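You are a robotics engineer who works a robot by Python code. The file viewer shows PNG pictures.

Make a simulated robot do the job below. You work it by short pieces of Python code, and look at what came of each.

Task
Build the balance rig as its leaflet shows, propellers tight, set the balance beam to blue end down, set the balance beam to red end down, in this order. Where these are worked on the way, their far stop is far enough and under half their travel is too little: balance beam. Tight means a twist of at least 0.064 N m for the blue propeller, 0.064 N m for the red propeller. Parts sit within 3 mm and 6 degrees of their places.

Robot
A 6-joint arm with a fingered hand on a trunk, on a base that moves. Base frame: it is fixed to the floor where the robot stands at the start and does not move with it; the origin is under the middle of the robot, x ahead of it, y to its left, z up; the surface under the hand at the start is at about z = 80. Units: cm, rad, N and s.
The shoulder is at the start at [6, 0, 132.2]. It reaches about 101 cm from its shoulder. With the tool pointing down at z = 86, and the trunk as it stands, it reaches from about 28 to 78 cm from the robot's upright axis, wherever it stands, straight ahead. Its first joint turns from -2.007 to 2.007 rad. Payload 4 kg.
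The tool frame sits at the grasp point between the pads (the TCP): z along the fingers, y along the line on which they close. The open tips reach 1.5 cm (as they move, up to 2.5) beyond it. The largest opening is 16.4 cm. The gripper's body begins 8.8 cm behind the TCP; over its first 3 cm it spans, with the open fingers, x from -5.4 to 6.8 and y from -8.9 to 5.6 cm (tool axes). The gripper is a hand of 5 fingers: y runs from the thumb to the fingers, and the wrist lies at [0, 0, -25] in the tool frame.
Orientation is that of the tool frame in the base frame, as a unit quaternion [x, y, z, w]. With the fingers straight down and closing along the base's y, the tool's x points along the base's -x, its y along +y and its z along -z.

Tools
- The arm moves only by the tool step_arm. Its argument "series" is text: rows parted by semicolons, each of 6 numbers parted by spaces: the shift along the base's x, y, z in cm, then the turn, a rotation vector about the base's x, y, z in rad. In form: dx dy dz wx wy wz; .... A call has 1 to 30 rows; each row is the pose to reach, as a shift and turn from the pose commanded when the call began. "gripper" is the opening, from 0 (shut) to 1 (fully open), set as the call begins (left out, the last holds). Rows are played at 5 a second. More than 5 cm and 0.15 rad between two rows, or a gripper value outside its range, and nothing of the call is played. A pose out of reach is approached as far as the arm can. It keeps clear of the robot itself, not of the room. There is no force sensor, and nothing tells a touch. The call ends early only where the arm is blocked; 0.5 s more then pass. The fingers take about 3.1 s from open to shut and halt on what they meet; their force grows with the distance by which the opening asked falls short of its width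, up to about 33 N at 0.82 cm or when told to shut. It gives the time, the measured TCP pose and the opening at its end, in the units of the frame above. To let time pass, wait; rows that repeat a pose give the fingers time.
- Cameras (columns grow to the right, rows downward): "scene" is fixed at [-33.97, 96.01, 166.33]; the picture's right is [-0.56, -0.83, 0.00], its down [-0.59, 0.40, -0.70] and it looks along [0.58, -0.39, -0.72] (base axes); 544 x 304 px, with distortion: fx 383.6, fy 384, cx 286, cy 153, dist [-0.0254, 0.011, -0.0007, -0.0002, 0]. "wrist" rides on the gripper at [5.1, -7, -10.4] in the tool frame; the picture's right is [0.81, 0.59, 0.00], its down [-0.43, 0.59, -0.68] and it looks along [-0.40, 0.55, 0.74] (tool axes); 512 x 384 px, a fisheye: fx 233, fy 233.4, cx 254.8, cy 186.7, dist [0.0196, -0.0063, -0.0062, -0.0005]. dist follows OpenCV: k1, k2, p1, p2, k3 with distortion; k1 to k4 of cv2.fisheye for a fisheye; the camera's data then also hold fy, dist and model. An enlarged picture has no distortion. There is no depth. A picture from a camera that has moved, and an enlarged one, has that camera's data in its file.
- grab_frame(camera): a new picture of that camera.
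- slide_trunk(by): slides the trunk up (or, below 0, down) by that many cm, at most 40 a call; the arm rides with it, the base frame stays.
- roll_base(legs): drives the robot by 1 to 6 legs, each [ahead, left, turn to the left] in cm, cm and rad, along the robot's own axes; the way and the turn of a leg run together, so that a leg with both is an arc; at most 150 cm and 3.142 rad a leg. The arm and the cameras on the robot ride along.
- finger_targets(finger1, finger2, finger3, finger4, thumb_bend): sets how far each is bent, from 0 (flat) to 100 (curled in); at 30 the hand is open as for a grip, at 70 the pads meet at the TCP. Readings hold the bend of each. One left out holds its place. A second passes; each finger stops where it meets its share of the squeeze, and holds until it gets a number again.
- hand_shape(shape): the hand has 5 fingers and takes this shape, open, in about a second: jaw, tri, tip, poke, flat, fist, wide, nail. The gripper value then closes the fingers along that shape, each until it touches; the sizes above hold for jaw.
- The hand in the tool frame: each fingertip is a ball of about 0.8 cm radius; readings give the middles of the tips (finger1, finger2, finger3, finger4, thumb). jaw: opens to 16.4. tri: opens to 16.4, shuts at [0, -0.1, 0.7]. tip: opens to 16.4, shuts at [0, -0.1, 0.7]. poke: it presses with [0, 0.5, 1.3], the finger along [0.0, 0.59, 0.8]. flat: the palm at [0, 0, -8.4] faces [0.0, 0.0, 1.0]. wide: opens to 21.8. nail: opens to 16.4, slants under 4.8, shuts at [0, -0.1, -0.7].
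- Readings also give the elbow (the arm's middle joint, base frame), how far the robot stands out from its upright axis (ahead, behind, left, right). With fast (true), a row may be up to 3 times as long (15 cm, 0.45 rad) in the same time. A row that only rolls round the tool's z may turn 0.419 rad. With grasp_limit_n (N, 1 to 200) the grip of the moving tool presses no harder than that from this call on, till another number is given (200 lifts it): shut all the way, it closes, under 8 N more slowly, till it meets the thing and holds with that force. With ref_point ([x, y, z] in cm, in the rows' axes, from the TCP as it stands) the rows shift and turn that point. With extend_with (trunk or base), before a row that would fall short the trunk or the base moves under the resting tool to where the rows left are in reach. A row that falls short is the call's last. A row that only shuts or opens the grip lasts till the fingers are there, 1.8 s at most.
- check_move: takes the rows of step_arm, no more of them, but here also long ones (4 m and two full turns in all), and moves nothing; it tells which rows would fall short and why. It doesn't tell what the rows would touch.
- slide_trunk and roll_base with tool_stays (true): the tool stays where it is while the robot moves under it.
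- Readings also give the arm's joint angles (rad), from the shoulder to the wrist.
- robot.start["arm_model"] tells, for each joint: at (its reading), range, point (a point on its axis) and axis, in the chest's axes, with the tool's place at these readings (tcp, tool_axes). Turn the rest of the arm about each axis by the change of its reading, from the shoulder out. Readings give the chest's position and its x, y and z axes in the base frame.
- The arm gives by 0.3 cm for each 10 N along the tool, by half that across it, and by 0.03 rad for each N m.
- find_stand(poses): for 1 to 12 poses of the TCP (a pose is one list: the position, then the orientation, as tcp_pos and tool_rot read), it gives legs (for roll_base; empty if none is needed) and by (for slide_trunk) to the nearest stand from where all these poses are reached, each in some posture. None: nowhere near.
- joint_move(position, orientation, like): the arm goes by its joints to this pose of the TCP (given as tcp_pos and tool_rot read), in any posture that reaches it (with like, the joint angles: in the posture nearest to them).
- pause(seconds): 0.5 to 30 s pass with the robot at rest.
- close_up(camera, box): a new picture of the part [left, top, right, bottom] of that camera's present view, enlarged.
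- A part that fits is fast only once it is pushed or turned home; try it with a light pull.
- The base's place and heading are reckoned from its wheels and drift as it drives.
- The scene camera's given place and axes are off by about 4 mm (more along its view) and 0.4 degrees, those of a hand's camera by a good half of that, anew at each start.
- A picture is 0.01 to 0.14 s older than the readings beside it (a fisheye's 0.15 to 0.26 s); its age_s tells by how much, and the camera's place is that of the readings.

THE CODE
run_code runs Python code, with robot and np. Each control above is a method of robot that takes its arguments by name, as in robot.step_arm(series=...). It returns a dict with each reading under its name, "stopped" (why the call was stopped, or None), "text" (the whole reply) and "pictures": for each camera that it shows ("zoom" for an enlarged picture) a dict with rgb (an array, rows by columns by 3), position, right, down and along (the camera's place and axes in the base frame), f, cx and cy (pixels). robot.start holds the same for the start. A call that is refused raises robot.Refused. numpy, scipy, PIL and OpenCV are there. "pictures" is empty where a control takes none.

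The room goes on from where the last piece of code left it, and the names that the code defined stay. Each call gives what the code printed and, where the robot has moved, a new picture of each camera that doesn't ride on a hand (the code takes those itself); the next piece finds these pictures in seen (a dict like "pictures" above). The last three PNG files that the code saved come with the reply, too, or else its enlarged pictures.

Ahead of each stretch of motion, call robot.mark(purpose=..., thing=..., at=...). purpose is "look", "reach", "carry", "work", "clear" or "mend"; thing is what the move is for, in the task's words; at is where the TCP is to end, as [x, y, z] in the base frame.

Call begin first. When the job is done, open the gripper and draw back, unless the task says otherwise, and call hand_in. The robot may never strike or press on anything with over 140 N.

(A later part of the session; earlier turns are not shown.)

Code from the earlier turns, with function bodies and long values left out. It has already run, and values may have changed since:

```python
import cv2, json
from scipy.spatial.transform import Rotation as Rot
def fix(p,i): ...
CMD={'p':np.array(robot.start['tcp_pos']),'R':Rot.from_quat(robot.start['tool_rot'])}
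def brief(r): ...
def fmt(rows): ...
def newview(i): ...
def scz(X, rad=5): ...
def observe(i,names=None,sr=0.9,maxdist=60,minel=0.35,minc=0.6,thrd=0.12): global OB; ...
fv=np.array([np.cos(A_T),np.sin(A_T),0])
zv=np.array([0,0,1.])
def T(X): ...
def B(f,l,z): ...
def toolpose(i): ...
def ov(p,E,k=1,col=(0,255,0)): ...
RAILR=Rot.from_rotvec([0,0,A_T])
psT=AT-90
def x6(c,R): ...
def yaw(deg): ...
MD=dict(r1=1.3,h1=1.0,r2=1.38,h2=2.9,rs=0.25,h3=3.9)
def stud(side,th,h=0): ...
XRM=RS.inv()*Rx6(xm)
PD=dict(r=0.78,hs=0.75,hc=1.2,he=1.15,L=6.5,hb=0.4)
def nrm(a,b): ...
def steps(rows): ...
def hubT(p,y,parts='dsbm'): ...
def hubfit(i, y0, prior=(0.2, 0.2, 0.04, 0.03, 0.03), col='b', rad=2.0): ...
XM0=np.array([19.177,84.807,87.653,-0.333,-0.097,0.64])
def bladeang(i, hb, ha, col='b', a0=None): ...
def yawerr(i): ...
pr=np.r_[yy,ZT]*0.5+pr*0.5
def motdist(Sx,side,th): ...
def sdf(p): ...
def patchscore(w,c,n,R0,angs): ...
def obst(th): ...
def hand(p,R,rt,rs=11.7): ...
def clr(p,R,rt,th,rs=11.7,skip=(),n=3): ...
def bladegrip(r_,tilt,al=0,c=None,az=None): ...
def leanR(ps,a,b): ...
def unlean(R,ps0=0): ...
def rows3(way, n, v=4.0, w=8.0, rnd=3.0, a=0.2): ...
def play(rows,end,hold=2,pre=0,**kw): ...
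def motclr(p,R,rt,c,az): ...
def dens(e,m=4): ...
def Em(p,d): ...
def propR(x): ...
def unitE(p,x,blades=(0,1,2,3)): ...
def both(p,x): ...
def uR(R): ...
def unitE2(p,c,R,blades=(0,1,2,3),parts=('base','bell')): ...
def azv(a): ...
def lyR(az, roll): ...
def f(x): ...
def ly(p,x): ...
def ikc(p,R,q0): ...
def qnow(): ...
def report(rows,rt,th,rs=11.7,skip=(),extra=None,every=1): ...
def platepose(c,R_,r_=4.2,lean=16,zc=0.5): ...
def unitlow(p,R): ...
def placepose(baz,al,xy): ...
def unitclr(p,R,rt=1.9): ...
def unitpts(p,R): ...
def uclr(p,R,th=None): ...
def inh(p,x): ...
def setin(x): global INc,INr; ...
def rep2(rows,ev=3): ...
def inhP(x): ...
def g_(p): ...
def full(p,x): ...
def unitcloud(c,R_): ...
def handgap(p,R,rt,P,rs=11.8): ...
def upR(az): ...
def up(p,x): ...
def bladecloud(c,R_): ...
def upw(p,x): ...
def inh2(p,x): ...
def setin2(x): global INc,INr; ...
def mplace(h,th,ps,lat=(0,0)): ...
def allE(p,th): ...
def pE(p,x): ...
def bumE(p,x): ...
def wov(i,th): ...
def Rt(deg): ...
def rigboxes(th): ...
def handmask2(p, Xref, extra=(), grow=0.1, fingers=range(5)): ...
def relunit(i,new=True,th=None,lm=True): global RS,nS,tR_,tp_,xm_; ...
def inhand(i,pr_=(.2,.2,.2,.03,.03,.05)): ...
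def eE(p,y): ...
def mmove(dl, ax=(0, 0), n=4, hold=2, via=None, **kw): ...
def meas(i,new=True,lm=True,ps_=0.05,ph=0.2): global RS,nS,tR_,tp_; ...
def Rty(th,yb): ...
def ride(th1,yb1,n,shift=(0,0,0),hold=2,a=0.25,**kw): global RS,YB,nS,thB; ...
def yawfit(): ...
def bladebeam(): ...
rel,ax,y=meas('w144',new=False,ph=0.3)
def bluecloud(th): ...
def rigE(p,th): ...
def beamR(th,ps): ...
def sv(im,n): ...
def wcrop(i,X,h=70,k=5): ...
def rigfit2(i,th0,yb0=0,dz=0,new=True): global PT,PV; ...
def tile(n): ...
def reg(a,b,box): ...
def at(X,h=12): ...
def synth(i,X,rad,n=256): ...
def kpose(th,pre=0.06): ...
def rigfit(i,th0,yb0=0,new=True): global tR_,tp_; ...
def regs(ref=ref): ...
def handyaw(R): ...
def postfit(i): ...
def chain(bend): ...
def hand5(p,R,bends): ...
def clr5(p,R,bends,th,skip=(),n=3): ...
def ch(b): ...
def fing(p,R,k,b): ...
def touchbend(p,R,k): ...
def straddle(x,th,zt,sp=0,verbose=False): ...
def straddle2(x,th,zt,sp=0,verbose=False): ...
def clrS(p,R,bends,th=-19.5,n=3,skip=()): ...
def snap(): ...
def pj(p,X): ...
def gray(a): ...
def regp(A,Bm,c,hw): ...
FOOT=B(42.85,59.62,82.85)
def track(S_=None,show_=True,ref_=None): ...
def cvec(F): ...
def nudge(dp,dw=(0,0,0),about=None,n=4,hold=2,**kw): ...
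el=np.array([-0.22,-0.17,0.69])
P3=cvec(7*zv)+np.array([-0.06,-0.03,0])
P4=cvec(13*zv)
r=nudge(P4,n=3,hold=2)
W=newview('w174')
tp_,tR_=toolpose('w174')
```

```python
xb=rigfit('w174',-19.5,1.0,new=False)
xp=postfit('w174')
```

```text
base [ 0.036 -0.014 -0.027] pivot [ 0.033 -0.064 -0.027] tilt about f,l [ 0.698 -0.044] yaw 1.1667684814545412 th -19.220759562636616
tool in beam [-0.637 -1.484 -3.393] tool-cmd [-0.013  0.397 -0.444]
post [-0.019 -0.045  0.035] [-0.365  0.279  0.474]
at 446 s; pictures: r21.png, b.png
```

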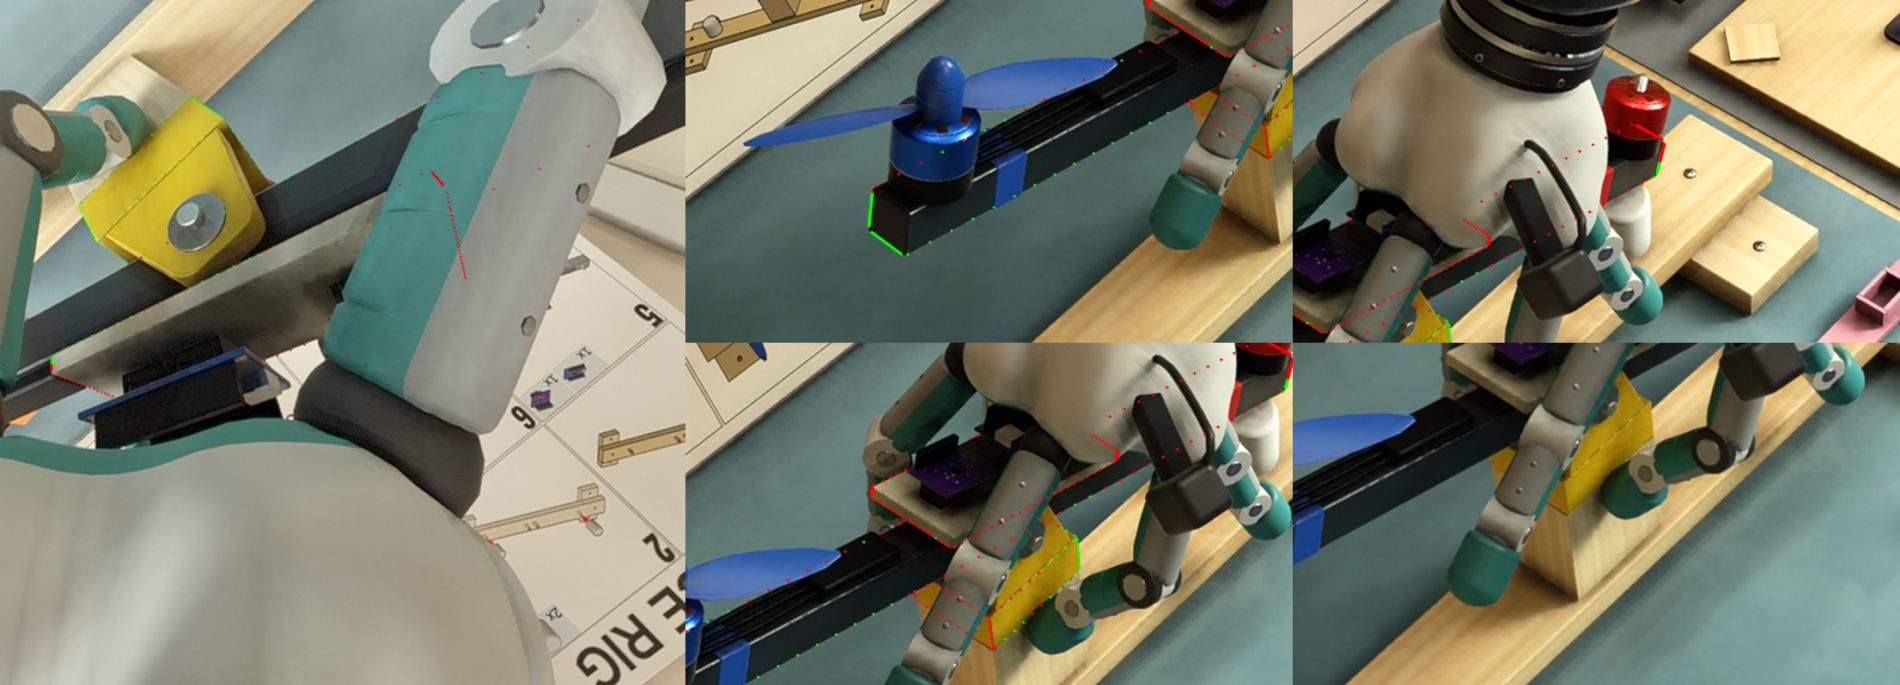

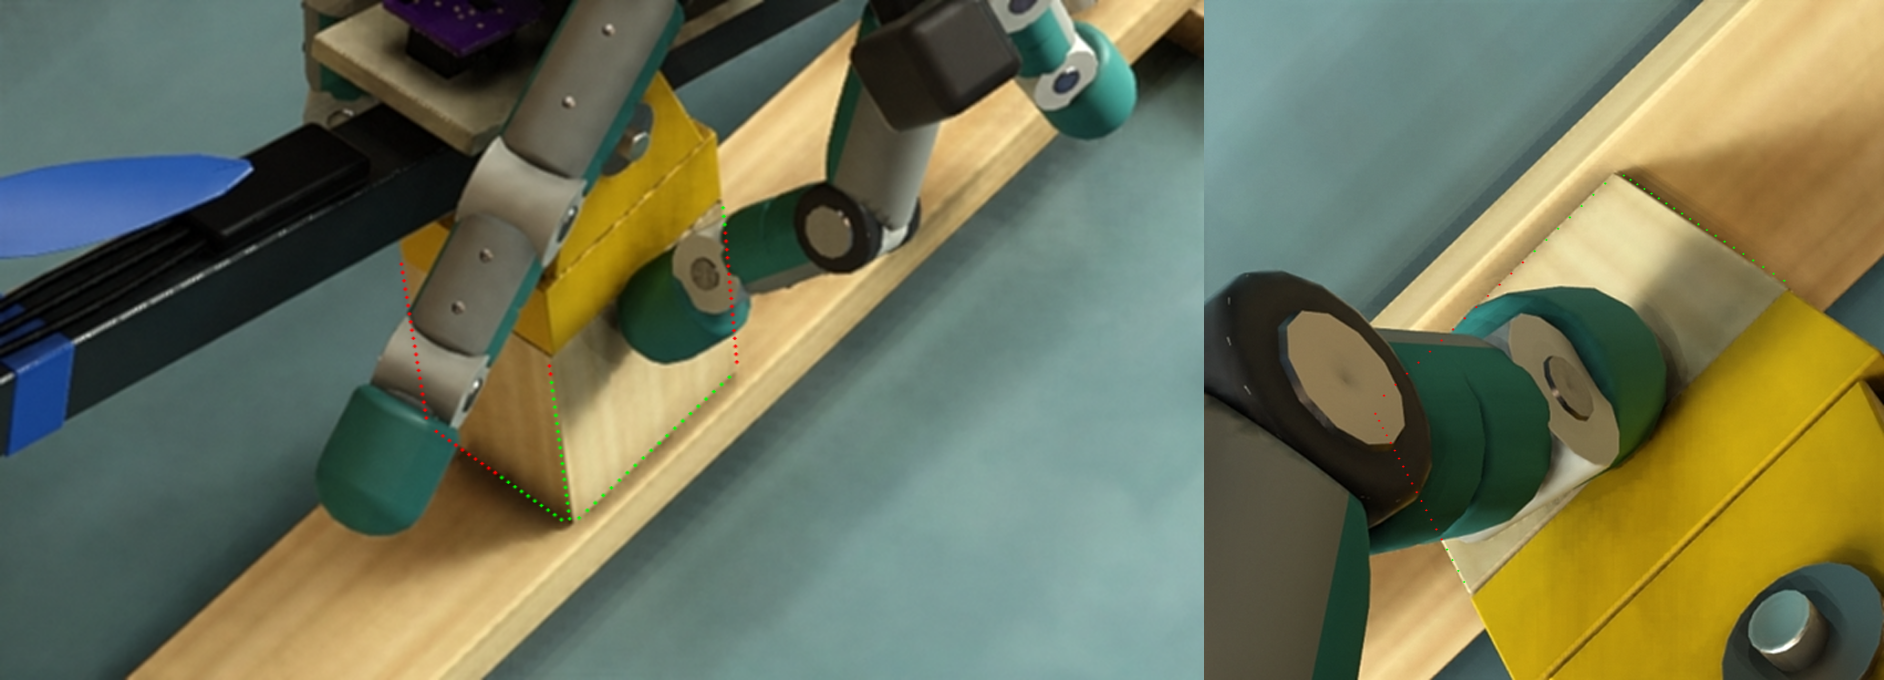

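```python
YB=1.15;thB=-19.6;RS=Rt(thB)*RAILR;nS=RS.apply([0,0,1])
print(XM0,XRM.as_rotvec() if hasattr(XRM,'as_rotvec') else XRM,pr,T(pr),y)
```

```text
[19.177 84.807 87.653 -0.333 -0.097  0.64 ] [ 0.004 -0.008  0.638] [13.488 52.755 80.026] [28.097 46.643 80.026] [-0.203  0.014 -0.407]
at 446 s; pictures: none, as the robot has not moved
```

```python
offK2=B(-0.03,0.27,0)-B(0,0,0)
def dry(rows,bends,q=None,p0=None,R0=None,every=1,skip=(),off=None):
    q=qnow() if q is None else q;p0=CMD['p'] if p0 is None else p0;R0=R0 or CMD['R'];off=offK2 if off is None else off
    for j,rw in enumerate(rows):
        p=p0+rw[:3];R=Rot.from_rotvec(rw[3:])*R0;q=ikc(p,R,q)
        if j%every==0 or j==len(rows)-1: print(j,T(p+off).round(2),q.round(2),clrS(p+off,R,bends,thB,n=2,skip=skip))
    return q
print(T(CMD['p']),unlean(CMD['R'],psT))
way=[(B(42.75,55.6,97.6)-offK2,psT+2,20,-3),(B(35,50.5,96.5)-offK2,psT+2,8,0),(B(28.1,46.64,88.5)-offK2,psT+2,0,0),(B(28.1,46.64,85.0)-offK2,psT+2,0,0)]
rows,end=rows3(way,n=20,rnd=2.0,a=0.2)
q=dry(rows,[0,47,47,0,48]);print(steps(rows));print(robot.check_move(series=fmt(rows))['text'])
for lb in (0,-4,4):
  for la in (0,-4,4):
    print(la,lb,ikc(B(28.1,46.64,81.7)-offK2,leanR(psT+2,la,lb),q).round(2))
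```

```text
[42.266 58.91  89.255] (np.float64(-72.10557564666456), np.float64(24.78469167860117), np.float64(-7.231001172637105))
0 [42.25 59.08 89.49] [-0.81  0.88  2.15  2.17  0.37 -1.66] [(0.79, 2, 'blu'), (0.92, 0, 'deck')]
1 [42.29 58.77 90.21] [-0.81  0.86  2.16  2.12  0.36 -1.61] [(1.14, 1, 'cheek'), (1.18, 0, 'deck')]
2 [42.37 58.26 91.4 ] [-0.8   0.82  2.17  2.02  0.34 -1.51] [(0.98, 1, 'bolt'), (1.13, 1, 'cheek')]
3 [42.47 57.55 93.06] [-0.78  0.76  2.19  1.85  0.31 -1.35] [(0.98, 1, 'bolt'), (1.24, 1, 'deck')]
4 [42.59 56.73 94.97] [-0.77  0.7   2.21  1.62  0.3  -1.14] [(1.48, 1, 'deck'), (1.59, 2, 'deck')]
5 [42.54 55.88 96.68] [-0.76  0.65  2.22  1.39  0.29 -0.92] [(2.16, 1, 'blu'), (2.17, 2, 'blu')]
6 [41.63 54.89 97.38] [-0.76  0.61  2.25  1.24  0.28 -0.77] [(1.54, 1, 'blu'), (2.03, 1, 'pur')]
7 [39.97 53.77 97.2 ] [-0.78  0.59  2.29  1.15  0.25 -0.67] [(0.74, 1, 'blu'), (1.9, 1, 'sR')]
8 [38.25 52.64 96.96] [-0.79  0.58  2.32  1.05  0.22 -0.55] [(0.67, 1, 'blu'), (1.67, 1, 'sR')]
9 [36.53 51.51 96.71] [-0.81  0.57  2.36  0.91  0.19 -0.41] [(0.75, 1, 'blu'), (2.05, 1, 'sR')]
10 [34.94 50.5  96.1 ] [-0.84  0.57  2.39  0.83  0.16 -0.31] [(1.61, 1, 'blu'), (2.54, 1, 'deck')]
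11 [33.59 49.71 94.86] [-0.85  0.6   2.41  0.88  0.12 -0.35] [(2.12, 1, 'blu'), (2.79, 1, 'deck')]
12 [32.31 49.   93.38] [-0.87  0.64  2.43  1.12  0.08 -0.57] [(3.02, 1, 'blu'), (3.12, 1, 'deck')]
13 [31.04 48.28 91.91] [-0.9   0.68  2.44  1.74  0.05 -1.17] [(4.06, 1, 'deck'), (4.13, 1, 'blu')]
14 [29.77 47.57 90.43] [-0.92  0.73  2.44  2.65  0.06 -2.06] [(5.17, 1, 'deck'), (5.27, 1, 'blu')]
15 [28.64 46.94 88.89] [-0.94  0.78  2.44  3.05  0.09 -2.44] [(6.01, 2, 'pink'), (6.08, 1, 'pink')]
16 [28.15 46.67 87.31] [-0.95  0.84  2.43  3.14  0.12 -2.51] [(4.45, 2, 'pink'), (4.46, 1, 'pink')]
17 [28.1  46.64 86.04] [-0.95  0.88  2.41  3.14  0.15 -2.52] [(3.19, 1, 'pink'), (3.19, 2, 'pink')]
18 [28.1  46.64 85.26] [-0.95  0.91  2.39  3.14  0.16 -2.52] [(2.41, 1, 'pink'), (2.41, 2, 'pink')]
19 [28.1  46.64 85.  ] [-0.95  0.92  2.39  3.14  0.16 -2.52] [(2.15, 1, 'pink'), (2.15, 2, 'pink')]
(np.float64(2.08), np.float64(0.048), np.float64(0.048))
would fall short: row 18, 19, 20 (row 18: joint 4 at its end (1 is at the shoulder); short by 1.5 cm and 0.035 rad; another posture of the arm reaches the last pose; with extend_with the robot looks for a place from which the rows are in reach)
fingertips at the last pose, as now bent (base frame): [[6.5, 61.9, 86.1], [16.0, 55.5, 84.3], [17.1, 51.7, 84.1], [13.8, 40.4, 86.2], [11.7, 51.9, 84.2]]
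0 0 [-0.95  1.03  2.32  3.14  0.21 -2.52]
-4 0 [-1.    1.03  2.3   3.52  0.15 -2.84]
4 0 [-0.9   1.04  2.34  2.94  0.28 -2.37]
0 -4 [-0.99  1.04  2.35  3.29  0.3  -2.62]
-4 -4 [-1.04  1.04  2.32  3.57  0.24 -2.84]
4 -4 [-0.94  1.05  2.37  3.11  0.37 -2.5 ]
0 4 [-0.91  1.03  2.29  2.81  0.12 -2.22]
-4 4 [-0.96  1.03  2.26  3.37  0.05 -2.74]
4 4 [-0.86  1.03  2.31  2.65  0.2  -2.12]
at 446 s; pictures: scene
```

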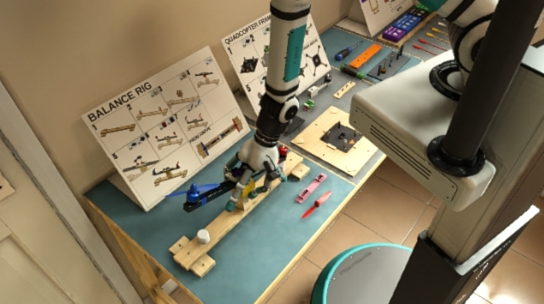

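```python
pU=B(42.6,55.3,98.4)-offK2
robot.mark(purpose='clear',thing='post',at=[round(float(a),1) for a in pU])
r=robot.finger_targets(finger2=46,finger3=46,thumb_bend=48);brief(r)
x=track()
rows,end=rows3([(pU,psT+2,16,-2)],n=9,a=0.3)
q=dry(rows,[0,46,46,0,48],every=2)
if abs(x[5]-1.48)<0.2 and r['bend'][1]<48 and r['bend'][2]<48:
    r=play(rows,end,hold=0)
    x=track()
sv(cv2.resize(scz(B(42.5,59.6,91),14)['rgb'],None,fx=2.2,fy=2.2,interpolation=cv2.INTER_CUBIC),'b.png')
```

```text
t 447.4 tcp [23.49, 68.56, 89.18] err [-0.038 -0.02  -0.075] [ 7.04  -1.218 -4.988] open 9.95 stopped None
  q [-0.817, 0.88, 0.0, 2.155, 2.213, 0.386, -1.689] bend [0.0, 46.0, 46.0, 0.0, 48.0] chest [-8.49, 30.11, 132.1]
px [([7.2, 4.4], 1.0), ([7.9, 5.4], 0.99), ([-7.0, -3.9], 0.99), ([1.6, 0.1], 1.0), ([0.8, 0.5], 0.97)]
df,dl,dz [ 0.005  0.009 -0.01 ] tilt f,l [0.13 0.03] yaw 1.42 dth 0.09 res 1.0
0 [42.25 59.07 89.52] [-0.81  0.88  2.15  2.16  0.37 -1.64] [(0.82, 2, 'blu'), (0.93, 0, 'deck')]
2 [42.33 58.16 91.65] [-0.8   0.81  2.17  1.96  0.31 -1.44] [(1.09, 1, 'bolt'), (1.27, 1, 'cheek')]
4 [42.45 56.93 94.55] [-0.79  0.71  2.19  1.54  0.26 -1.04] [(1.35, 1, 'deck'), (1.54, 2, 'deck')]
6 [42.56 55.76 97.32] [-0.78  0.63  2.2   1.08  0.27 -0.58] [(2.51, 1, 'blu'), (2.6, 1, 'pur')]
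8 [42.6 55.3 98.4] [-0.78  0.6   2.2   0.91  0.29 -0.42] [(3.0, 1, 'blu'), (3.12, 1, 'pur')]
t 449.5 tcp [24.98, 64.83, 98.49] err [-0.013 -0.139  0.09 ] [ 6.27  -5.277 -4.643] open 9.95 stopped None
  q [-0.777, 0.585, 0.0, 2.222, 0.977, 0.279, -0.485] bend [0.0, 46.0, 46.0, 7.0, 48.0] chest [-8.5, 30.08, 132.1]
  tips [[11.17, -3.75, -1.15], [3.37, 4.71, 0.72], [-3.25, 4.61, 0.75], [-11.19, -3.58, -1.06], [0.0, -5.31, 0.64]]
px [([7.2, 4.6], 0.98), ([7.9, 5.4], 0.99), ([-10.9, 20.9], 0.52), ([1.6, 0.1], 1.0), ([-16.1, 20.7], 0.34)]
df,dl,dz [ 0.006 -0.042  0.258] tilt f,l [-4.29 -2.31] yaw 1.01 dth -6.8 res 17.3
at 450 s; pictures: scene, b.png
```

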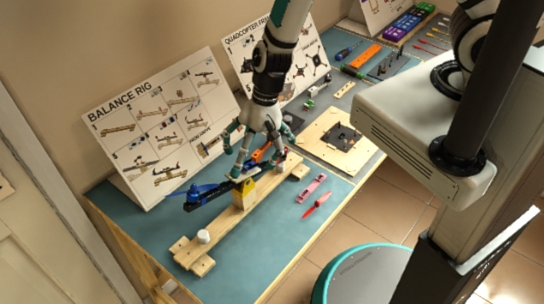

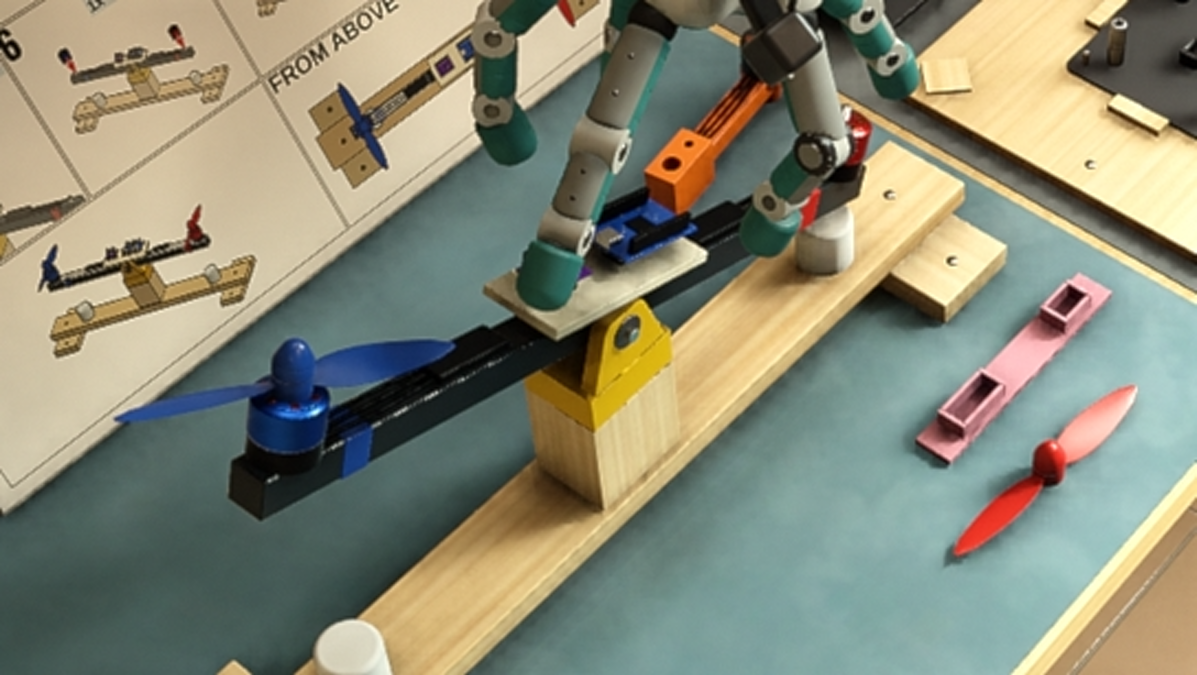

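```python
pHov=B(28.1,46.64,84.2)-offK2
way=[(B(35.5,51.0,98.6)-offK2,psT+2,0,0),(B(28.1,46.64,89)-offK2,psT+2,0,0),(pHov,psT+2,0,0)]
rows,end=rows3(way,n=16,rnd=2.0,a=0.22)
q=dry(rows,[0,55,55,0,55]);print(steps(rows));print(robot.check_move(series=fmt(rows))['text'])
print(PD)
```

```text
0 [42.35 55.15 98.41] [-0.78  0.59  2.21  0.88  0.29 -0.39] [(1.7, 1, 'blu'), (2.05, 2, 'blu')]
1 [41.59 54.69 98.43] [-0.8   0.58  2.22  0.79  0.28 -0.29] [(1.55, 1, 'blu'), (2.08, 2, 'blu')]
2 [40.33 53.92 98.46] [-0.82  0.56  2.25  0.62  0.26 -0.1 ] [(1.67, 1, 'blu'), (2.6, 2, 'blu')]
3 [38.61 52.89 98.51] [-0.85  0.54  2.28  0.37  0.26  0.17] [(1.87, 1, 'blu'), (2.95, 1, 'sR')]
4 [36.84 51.81 98.54] [-0.89  0.52  2.31  0.14  0.28  0.43] [(2.5, 1, 'blu'), (3.82, 1, 'sR')]
5 [35.28 50.87 98.  ] [-0.92  0.53  2.34  0.02  0.28  0.57] [(3.22, 1, 'blu'), (4.38, 1, 'deck')]
6 [34.01 50.12 96.66] [-0.93  0.55  2.36 -0.    0.23  0.6 ] [(3.3, 1, 'blu'), (4.33, 1, 'deck')]
7 [32.81 49.42 95.11] [-0.93  0.59  2.39 -0.    0.17  0.61] [(3.79, 1, 'blu'), (4.24, 1, 'deck')]
8 [31.62 48.71 93.56] [-0.93  0.63  2.41 -0.    0.1   0.61] [(4.5, 1, 'blu'), (4.8, 1, 'deck')]
9 [30.42 48.01 92.01] [-0.94  0.68  2.43 -0.01  0.04  0.62] [(5.29, 1, 'blu'), (5.52, 1, 'deck')]
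10 [29.23 47.3  90.46] [-0.94  0.73  2.44  0.02 -0.02  0.6 ] [(6.31, 1, 'deck'), (6.51, 1, 'blu')]
11 [28.36 46.79 88.76] [-0.95  0.79  2.44  0.01 -0.08  0.62] [(5.36, 1, 'rprop'), (5.42, 2, 'rprop')]
12 [28.1  46.64 86.87] [-0.95  0.85  2.42  0.   -0.13  0.62] [(3.52, 1, 'rprop'), (3.59, 2, 'rprop')]
13 [28.1  46.64 85.39] [-0.95  0.9   2.39  0.   -0.15  0.62] [(2.24, 1, 'rprop'), (2.34, 2, 'rprop')]
14 [28.1  46.64 84.5 ] [-0.95  0.94  2.37  0.   -0.16  0.62] [(1.6, 1, 'rprop'), (1.69, 2, 'pink')]
15 [28.1  46.64 84.2 ] [-0.95  0.95  2.37  0.   -0.17  0.62] [(1.4, 2, 'pink'), (1.42, 1, 'rprop')]
(np.float64(2.08), np.float64(0.07), np.float64(0.07))
every row is in reach
fingertips at the last pose, as now bent (base frame): [[6.5, 61.9, 85.3], [17.0, 57.1, 83.5], [19.0, 50.9, 83.5], [13.7, 40.8, 85.1], [8.6, 50.8, 83.5]]
{'r': np.float64(0.7365616532366114), 'hs': np.float64(0.7698407602523347), 'hc': np.float64(1.0631233836541694), 'he': np.float64(1.0828340324148997), 'L': 6.5, 'hb': 0.4}
at 450 s; pictures: scene
```

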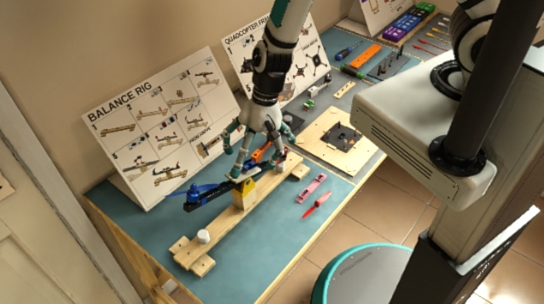

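```python
robot.mark(purpose='reach',thing='red propeller',at=[round(float(a),1) for a in B(28.1,46.64,81.7)-offK2])
r=play(rows,end,hold=1,gripper=0.183);print(r['shape'])
W=newview('w175');observe('w175');tp,tR=toolpose('w175');print('tool',T(tp),'tool-cmd',T(tp)-T(CMD['p']))
sv(cv2.resize(W['rgb'],None,fx=2.2,fy=2.2,interpolation=cv2.INTER_CUBIC),'b.png')
```

```text
t 453.0 tcp [13.55, 52.45, 84.15] err [-0.048 -0.053 -0.05 ] [ 5.336 -6.286  4.222] open 2.95 stopped None
  q [-0.946, 0.944, 0.0, 2.381, 0.0, -0.195, 0.618] bend [0.0, 63.0, 63.0, 0.0, 63.0] chest [-8.53, 30.1, 132.1]
  tips [[11.35, -3.66, -1.06], [1.47, 1.9, 0.55], [-1.48, 1.9, 0.58], [-11.26, -3.71, -1.03], [-0.01, -2.26, 0.7]]
tri
pnp w175 [-0.017  0.137  0.129] [-2.81  -3.171  2.887] {'jsF': 0.03, 'railR': 0.02, 'jsL': 0.02}
tool [28.132 46.461 84.233] tool-cmd [0.002 0.091 0.033]
at 453 s; pictures: scene, b.png
```

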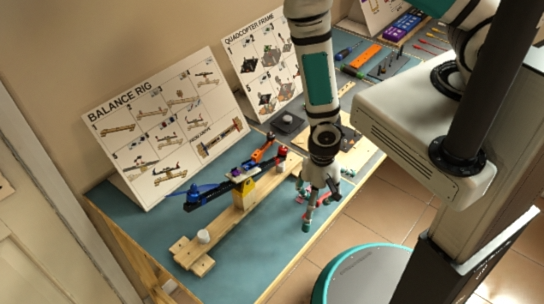

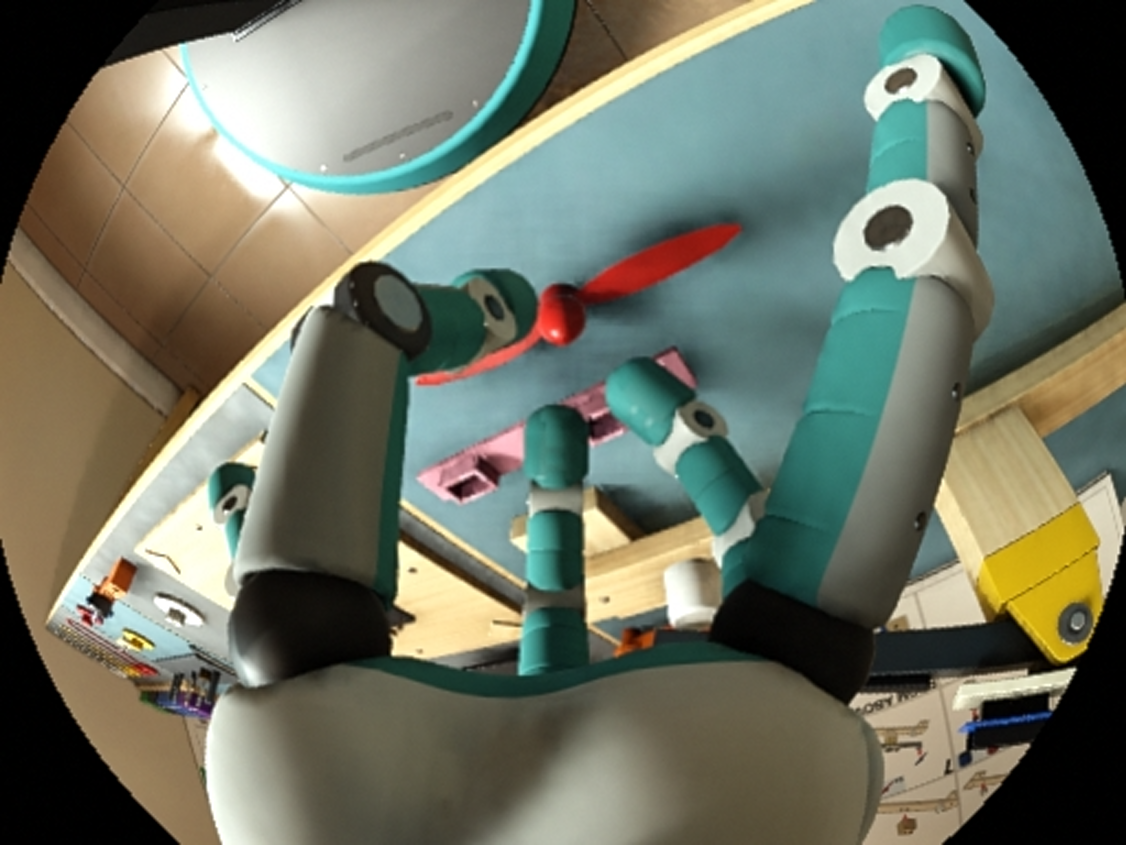

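```python
y0=np.r_[tR.inv().apply(pr-tp),0,0];nz=tR.inv().apply(-zv);y0[3:]=-nz[:2]/nz[2];print(y0)
y,g=hubfit('w175',y0,prior=(.3,.3,.06,.008,.008),col='r')
hb=tp+tR.apply(y[:3]);ha=tR.apply(nrm(y[3],y[4])*[1,1,-1]);print('hub',T(hb),'in tool',y,'axis',ha,'blade',bladeang('w175',hb,ha,'r'))
zs=scz(pr+[0,0,1],3);print('scene',pj(zs,hb),pj(zs,hb+2.15*zv))
sv(np.hstack([ov(g,hubT(g,y),1.6),cv2.resize(zs['rgb'],(1452,819))[:,300:1200]]),'a.png')
```

```text
[ 0.18  -0.067  4.207  0.001  0.009]
fit [ 0.182 -0.063  4.199 -0.002  0.01 ] rms 0.41
hub [28.101 46.645 80.034] in tool [ 0.182 -0.063  4.199 -0.002  0.01 ] axis [ 0.001 -0.002  1.   ] blade (5.2, 4.0)
scene [269.626 164.541] [272.381 136.216]
at 453 s; pictures: a.png
```

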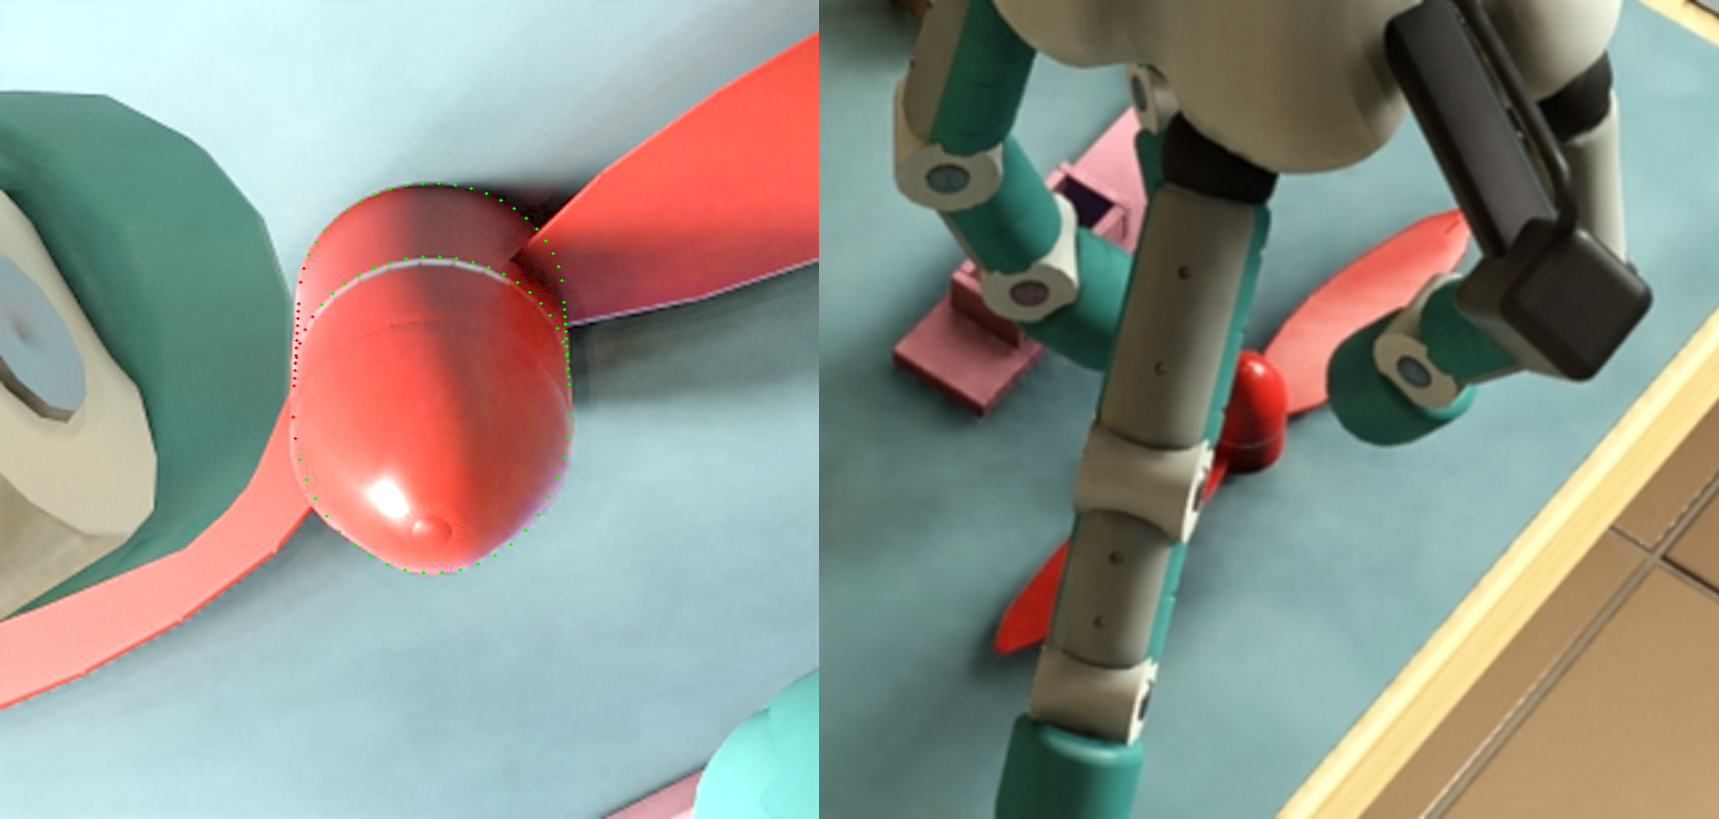

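```python
dp=hb-(tp+tR.apply([-0.04,-0.02,1.68]));print(T(dp))
pG=CMD['p']+dp
robot.mark(purpose='reach',thing='red propeller',at=[round(float(a),1) for a in pG])
rows,end=rows3([(pG,psT-2.5,0,0)],n=5,a=0.35)
r=play(rows,end,hold=1)
W=newview('w176');observe('w176');tp,tR=toolpose('w176');print('tool',T(tp),'tool-cmd',T(tp)-T(CMD['p']))
y0=np.r_[tR.inv().apply(hb-tp),y[3:]];print(y0)
y,g=hubfit('w176',y0,prior=(.3,.3,.06,.008,.008),col='r')
sv(np.hstack([ov(g,hubT(g,y),1.5),cv2.resize(W['rgb'],(1024,768))]),'a.png')
```

```text
[-0.028  0.223 -2.519]
t 454.4 tcp [13.48, 52.76, 81.78] err [-0.027  0.051  0.099] [ 1.928 -4.034  5.564] open 2.95 stopped None
  q [-0.956, 1.025, 0.0, 2.327, 0.007, -0.215, 0.698] bend [0.0, 63.0, 63.0, 0.0, 63.0] chest [-8.53, 30.1, 132.1]
  tips [[11.35, -3.66, -1.06], [1.47, 1.9, 0.55], [-1.48, 1.9, 0.58], [-11.26, -3.71, -1.03], [-0.01, -2.26, 0.7]]
pnp w176 [0.011 0.023 0.065] [-2.51  -2.287  1.442] {'railR': 0.01, 'jsL': 0.02}
tool [28.061 46.721 81.707] tool-cmd [-0.041  0.128  0.026]
[-0.069  0.035  1.673 -0.002  0.01 ]
fit [-0.065  0.009  1.644 -0.003  0.012] rms 0.4
at 454 s; pictures: scene, a.png
```

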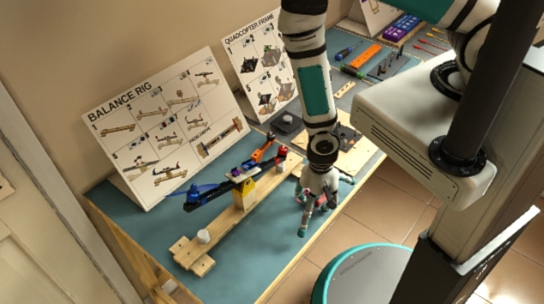

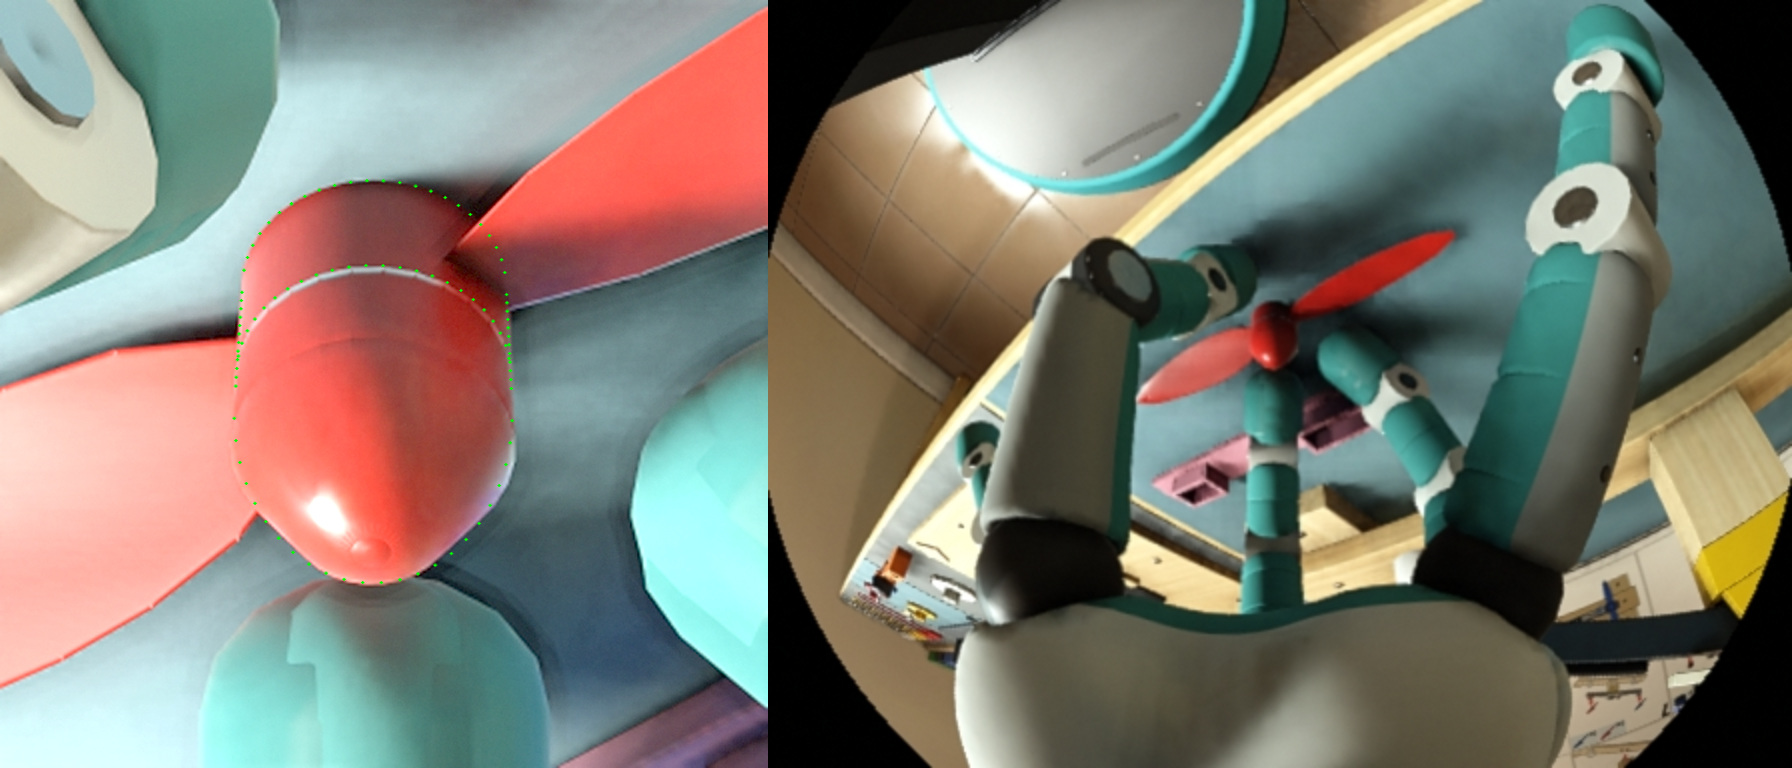

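```python
r=robot.step_arm(series=fmt(np.zeros((4,6))),gripper=0.0,grasp_limit_n=22);brief(r);print(r['fingertips'])
W=newview('w177');observe('w177');tp,tR=toolpose('w177')
y,g=hubfit('w177',y,prior=(.2,.2,.04,.03,.03),col='r')
hb=tp+tR.apply(y[:3]);ha=tR.apply(nrm(y[3],y[4])*[1,1,-1]);print('hub',T(hb),'axis',ha,'blade',bladeang('w177',hb,ha,'r'))
sv(np.hstack([ov(g,hubT(g,y),1.5),cv2.resize(W['rgb'],(1024,768))]),'a.png')
# plan of the carry
XM0=x6(stud(-1,thB),RS*XRM);print(T(XM0[:3]),MD)
```

```text
t 456.3 tcp [13.47, 52.76, 81.79] err [-0.037  0.051  0.109] [ 1.928 -4.034  5.564] open 0.99 stopped None
  q [-0.956, 1.025, 0.0, 2.327, 0.007, -0.215, 0.698] bend [18.0, 68.0, 67.0, 18.0, 68.0] chest [-8.53, 30.11, 132.1]
[[9.9, -3.21, -0.03], [0.81, 1.02, 0.6], [-0.8, 1.18, 0.72], [-9.88, -3.16, -0.03], [-0.03, -1.14, 0.56]]
pnp w177 [0.014 0.032 0.037] [-2.032 -1.281  2.03 ] {'railR': 0.01, 'jsL': 0.01}
fit [-0.086  0.076  1.626 -0.03   0.038] rms 0.42
hub [28.133 46.655 80.042] axis [ 0.04  -0.019  0.999] blade (-3.2, 4.0)
[43.172 43.524 87.733] {'r1': np.float64(1.3579860358506735), 'h1': np.float64(1.02884553869667), 'r2': np.float64(1.392197852925999), 'h2': 2.68, 'rs': 0.25, 'h3': 3.4, 'pa': np.float64(0.5756755365985499), 'pb': np.float64(1.0602255979105166), 'pw': np.float64(0.17340587423257048), 'pz': np.float64(2.715815684497791)}
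at 456 s; pictures: scene, a.png
```

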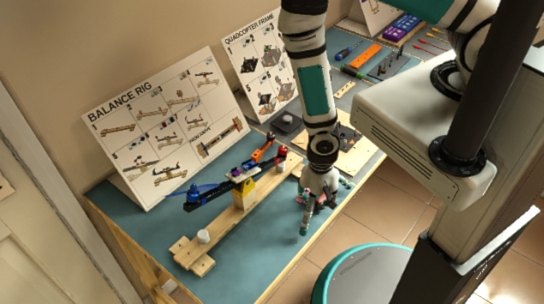

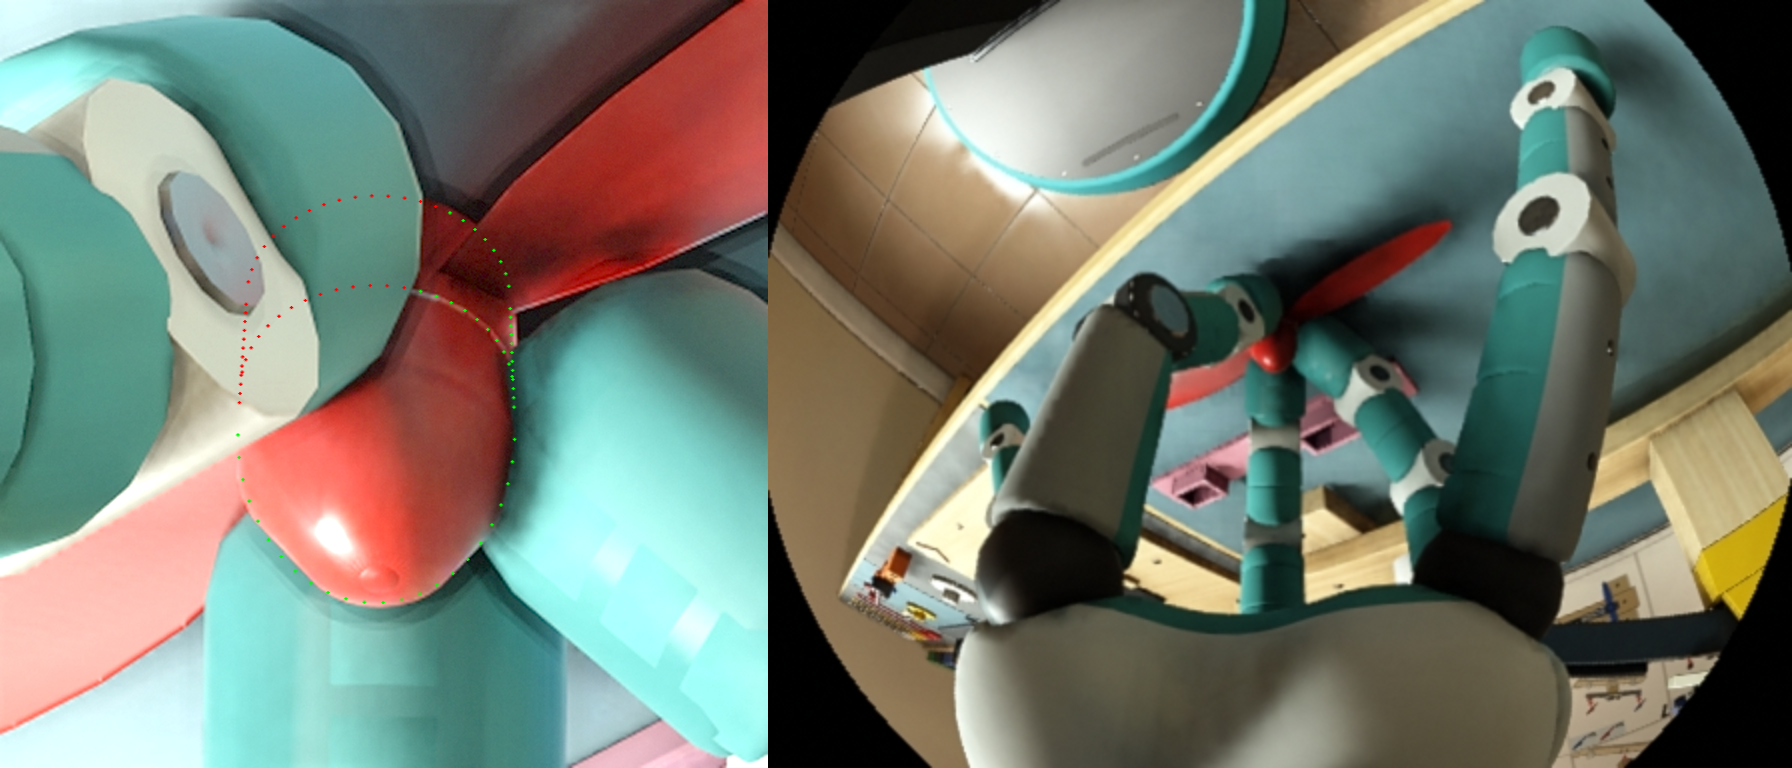

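```python
Sx_=fix(robot.grab_frame(camera='scene')['pictures']['scene'],'S') if False else None
zz=scz(B(52,40,84),22);
def bp(p,u,v,z):
    d=p['along']+p['right']*(u-p['cx'])/p['f']+p['down']*(v-p['cy'])/p['f'];return p['position']+d*(z-p['position'][2])/d[2]
im=cv2.resize(zz['rgb'],None,fx=2.5,fy=2.5,interpolation=cv2.INTER_CUBIC)
cen=stud(-1,thB,4.4)
for r_,h_,col in((12.7,1.0,(255,0,0)),(10.2,-0.5,(255,255,0))):
    for a in np.arange(0,360,5):
        X=cen+nS*h_+RS.apply([r_*np.cos(np.radians(a)),r_*np.sin(np.radians(a)),0]);cv2.circle(im,tuple((pj(zz,X)*2.5).astype(int)),2,col,-1)
        X[2]=80.03;cv2.circle(im,tuple((pj(zz,X)*2.5).astype(int)),1,(0,0,255) if r_>11 else (0,255,255),-1)
sv(im,'a.png')
offR=B(0.05,0.25,0)-B(0,0,0)
def hubpose(h,psi,yy):
    R=Rt(thB)*yaw(psi);a=R.apply(nrm(yy[3],yy[4])*[1,1,-1]);R=Rot.from_rotvec(np.cross(a,nS))*R
    return stud(-1,thB,h)-R.apply(yy[:3]),R
pE_,RE_=hubpose(4.9,17,np.r_[y[:3],0,0]);ul=unlean(RE_,17);print(T(pE_),ul)
way=[(CMD['p']+4.5*zv,CMD['psi'],0,0),(B(33.5,45,96)-offR,psT+20,0,0),(pE_-offR+2.6*nS-1.2*fv,8,16,0),(pE_-offR,*ul)]
rows,end=rows3(way,n=26,rnd=2.0,a=0.15,w=14)
q=dry(rows,[22,68,68,22,68],skip=('rprop',));print(steps(rows));print(robot.check_move(series=fmt(rows))['text'])
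```

```text
[43.132 41.261 93.855] (np.float64(18.150000000000006), np.float64(19.596052138410265), np.float64(0.39337080015717274))
0 [28.07 46.86 81.9 ] [-0.96  1.02  2.32  0.   -0.2   0.7 ] [(0.38, 1, 'mat'), (0.38, 2, 'mat')]
1 [28.07 46.86 82.54] [-0.96  1.    2.33  0.   -0.19  0.7 ] [(1.03, 1, 'mat'), (1.03, 2, 'mat')]
2 [28.07 46.86 83.61] [-0.96  0.96  2.35  0.   -0.17  0.7 ] [(2.1, 1, 'mat'), (2.1, 2, 'mat')]
3 [28.12 46.85 85.09] [-0.95  0.91  2.38  0.   -0.15  0.7 ] [(3.28, 1, 'pink'), (3.32, 2, 'pink')]
4 [28.47 46.72 86.67] [-0.94  0.86  2.4   0.   -0.12  0.66] [(4.43, 1, 'pink'), (4.44, 2, 'pink')]
5 [29.15 46.49 88.15] [-0.92  0.81  2.42  0.01 -0.08  0.59] [(5.58, 2, 'pink'), (5.6, 1, 'pink')]
6 [29.94 46.22 89.6 ] [-0.9   0.76  2.43  0.01 -0.04  0.5 ] [(6.86, 2, 'pink'), (6.88, 1, 'pink')]
7 [30.73 45.95 91.05] [-0.88  0.71  2.44  0.26 -0.    0.17] [(6.56, 2, 'rmot'), (7.77, 1, 'deck')]
8 [31.52 45.68 92.5 ] [-0.85  0.66  2.45  3.13 -0.04 -2.77] [(6.52, 2, 'rmot'), (7.52, 1, 'blu')]
9 [32.31 45.4  93.96] [-0.83  0.61  2.45  3.13 -0.09 -2.86] [(6.56, 2, 'rmot'), (7.5, 1, 'blu')]
10 [33.1  45.11 95.22] [-0.81  0.57  2.45  3.16 -0.12 -2.97] [(6.54, 2, 'rmot'), (7.71, 1, 'blu')]
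11 [33.88 44.76 95.91] [-0.78  0.55  2.45  3.24 -0.14 -3.17] [(6.36, 2, 'rmot'), (7.67, 1, 'rmot')]
12 [34.66 44.34 96.04] [-0.74  0.54  2.44  3.4  -0.14 -3.45] [(5.91, 2, 'rmot'), (7.09, 1, 'rmot')]
13 [35.44 43.92 96.07] [-0.7   0.55  2.43  3.56 -0.15 -3.76] [(5.45, 2, 'rmot'), (6.5, 1, 'rmot')]
14 [36.23 43.49 96.1 ] [-0.66  0.55  2.42  3.71 -0.16 -4.04] [(5.01, 2, 'rmot'), (5.94, 1, 'rmot')]
15 [37.01 43.06 96.13] [-0.62  0.56  2.41  3.83 -0.18 -4.3 ] [(4.6, 2, 'rmot'), (5.43, 1, 'rmot')]
16 [37.79 42.64 96.16] [-0.58  0.56  2.4   3.92 -0.2  -4.53] [(4.22, 2, 'rmot'), (4.98, 1, 'rmot')]
17 [38.57 42.21 96.19] [-0.54  0.57  2.39  3.99 -0.22 -4.73] [(3.95, 2, 'rmot'), (4.6, 1, 'rmot')]
18 [39.35 41.78 96.21] [-0.51  0.58  2.37  4.04 -0.24 -4.91] [(3.81, 2, 'rmot'), (4.32, 1, 'rmot')]
19 [40.13 41.36 96.24] [-0.47  0.59  2.35  4.08 -0.27 -5.07] [(3.82, 2, 'rmot'), (4.14, 1, 'rmot')]
20 [40.92 40.93 96.27] [-0.44  0.6   2.34  4.1  -0.3  -5.23] [(3.95, 2, 'rmot'), (4.09, 1, 'rmot')]
21 [41.67 40.68 96.02] [-0.41  0.61  2.31  4.14 -0.33 -5.38] [(3.82, 2, 'rmot'), (3.84, 1, 'rmot')]
22 [42.3  40.78 95.33] [-0.39  0.65  2.29  4.19 -0.35 -5.54] [(3.15, 1, 'rmot'), (3.16, 2, 'rmot')]
23 [42.72 41.04 94.54] [-0.38  0.68  2.26  4.24 -0.36 -5.66] [(2.34, 1, 'rmot'), (2.35, 2, 'rmot')]
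24 [42.97 41.22 94.03] [-0.38  0.7   2.25  4.27 -0.37 -5.73] [(1.81, 1, 'rmot'), (1.81, 2, 'rmot')]
25 [43.05 41.28 93.86] [-0.38  0.71  2.24  4.28 -0.38 -5.75] [(1.64, 1, 'rmot'), (1.64, 2, 'rmot')]
(np.float64(1.67), np.float64(0.102), np.float64(0.102))
every row is in reach
fingertips at the last pose, as now bent (base frame): [[21.0, 45.7, 92.8], [28.3, 52.5, 93.6], [29.8, 53.2, 93.6], [39.8, 51.9, 92.7], [29.7, 50.9, 92.9]]
at 456 s; pictures: scene, a.png
```

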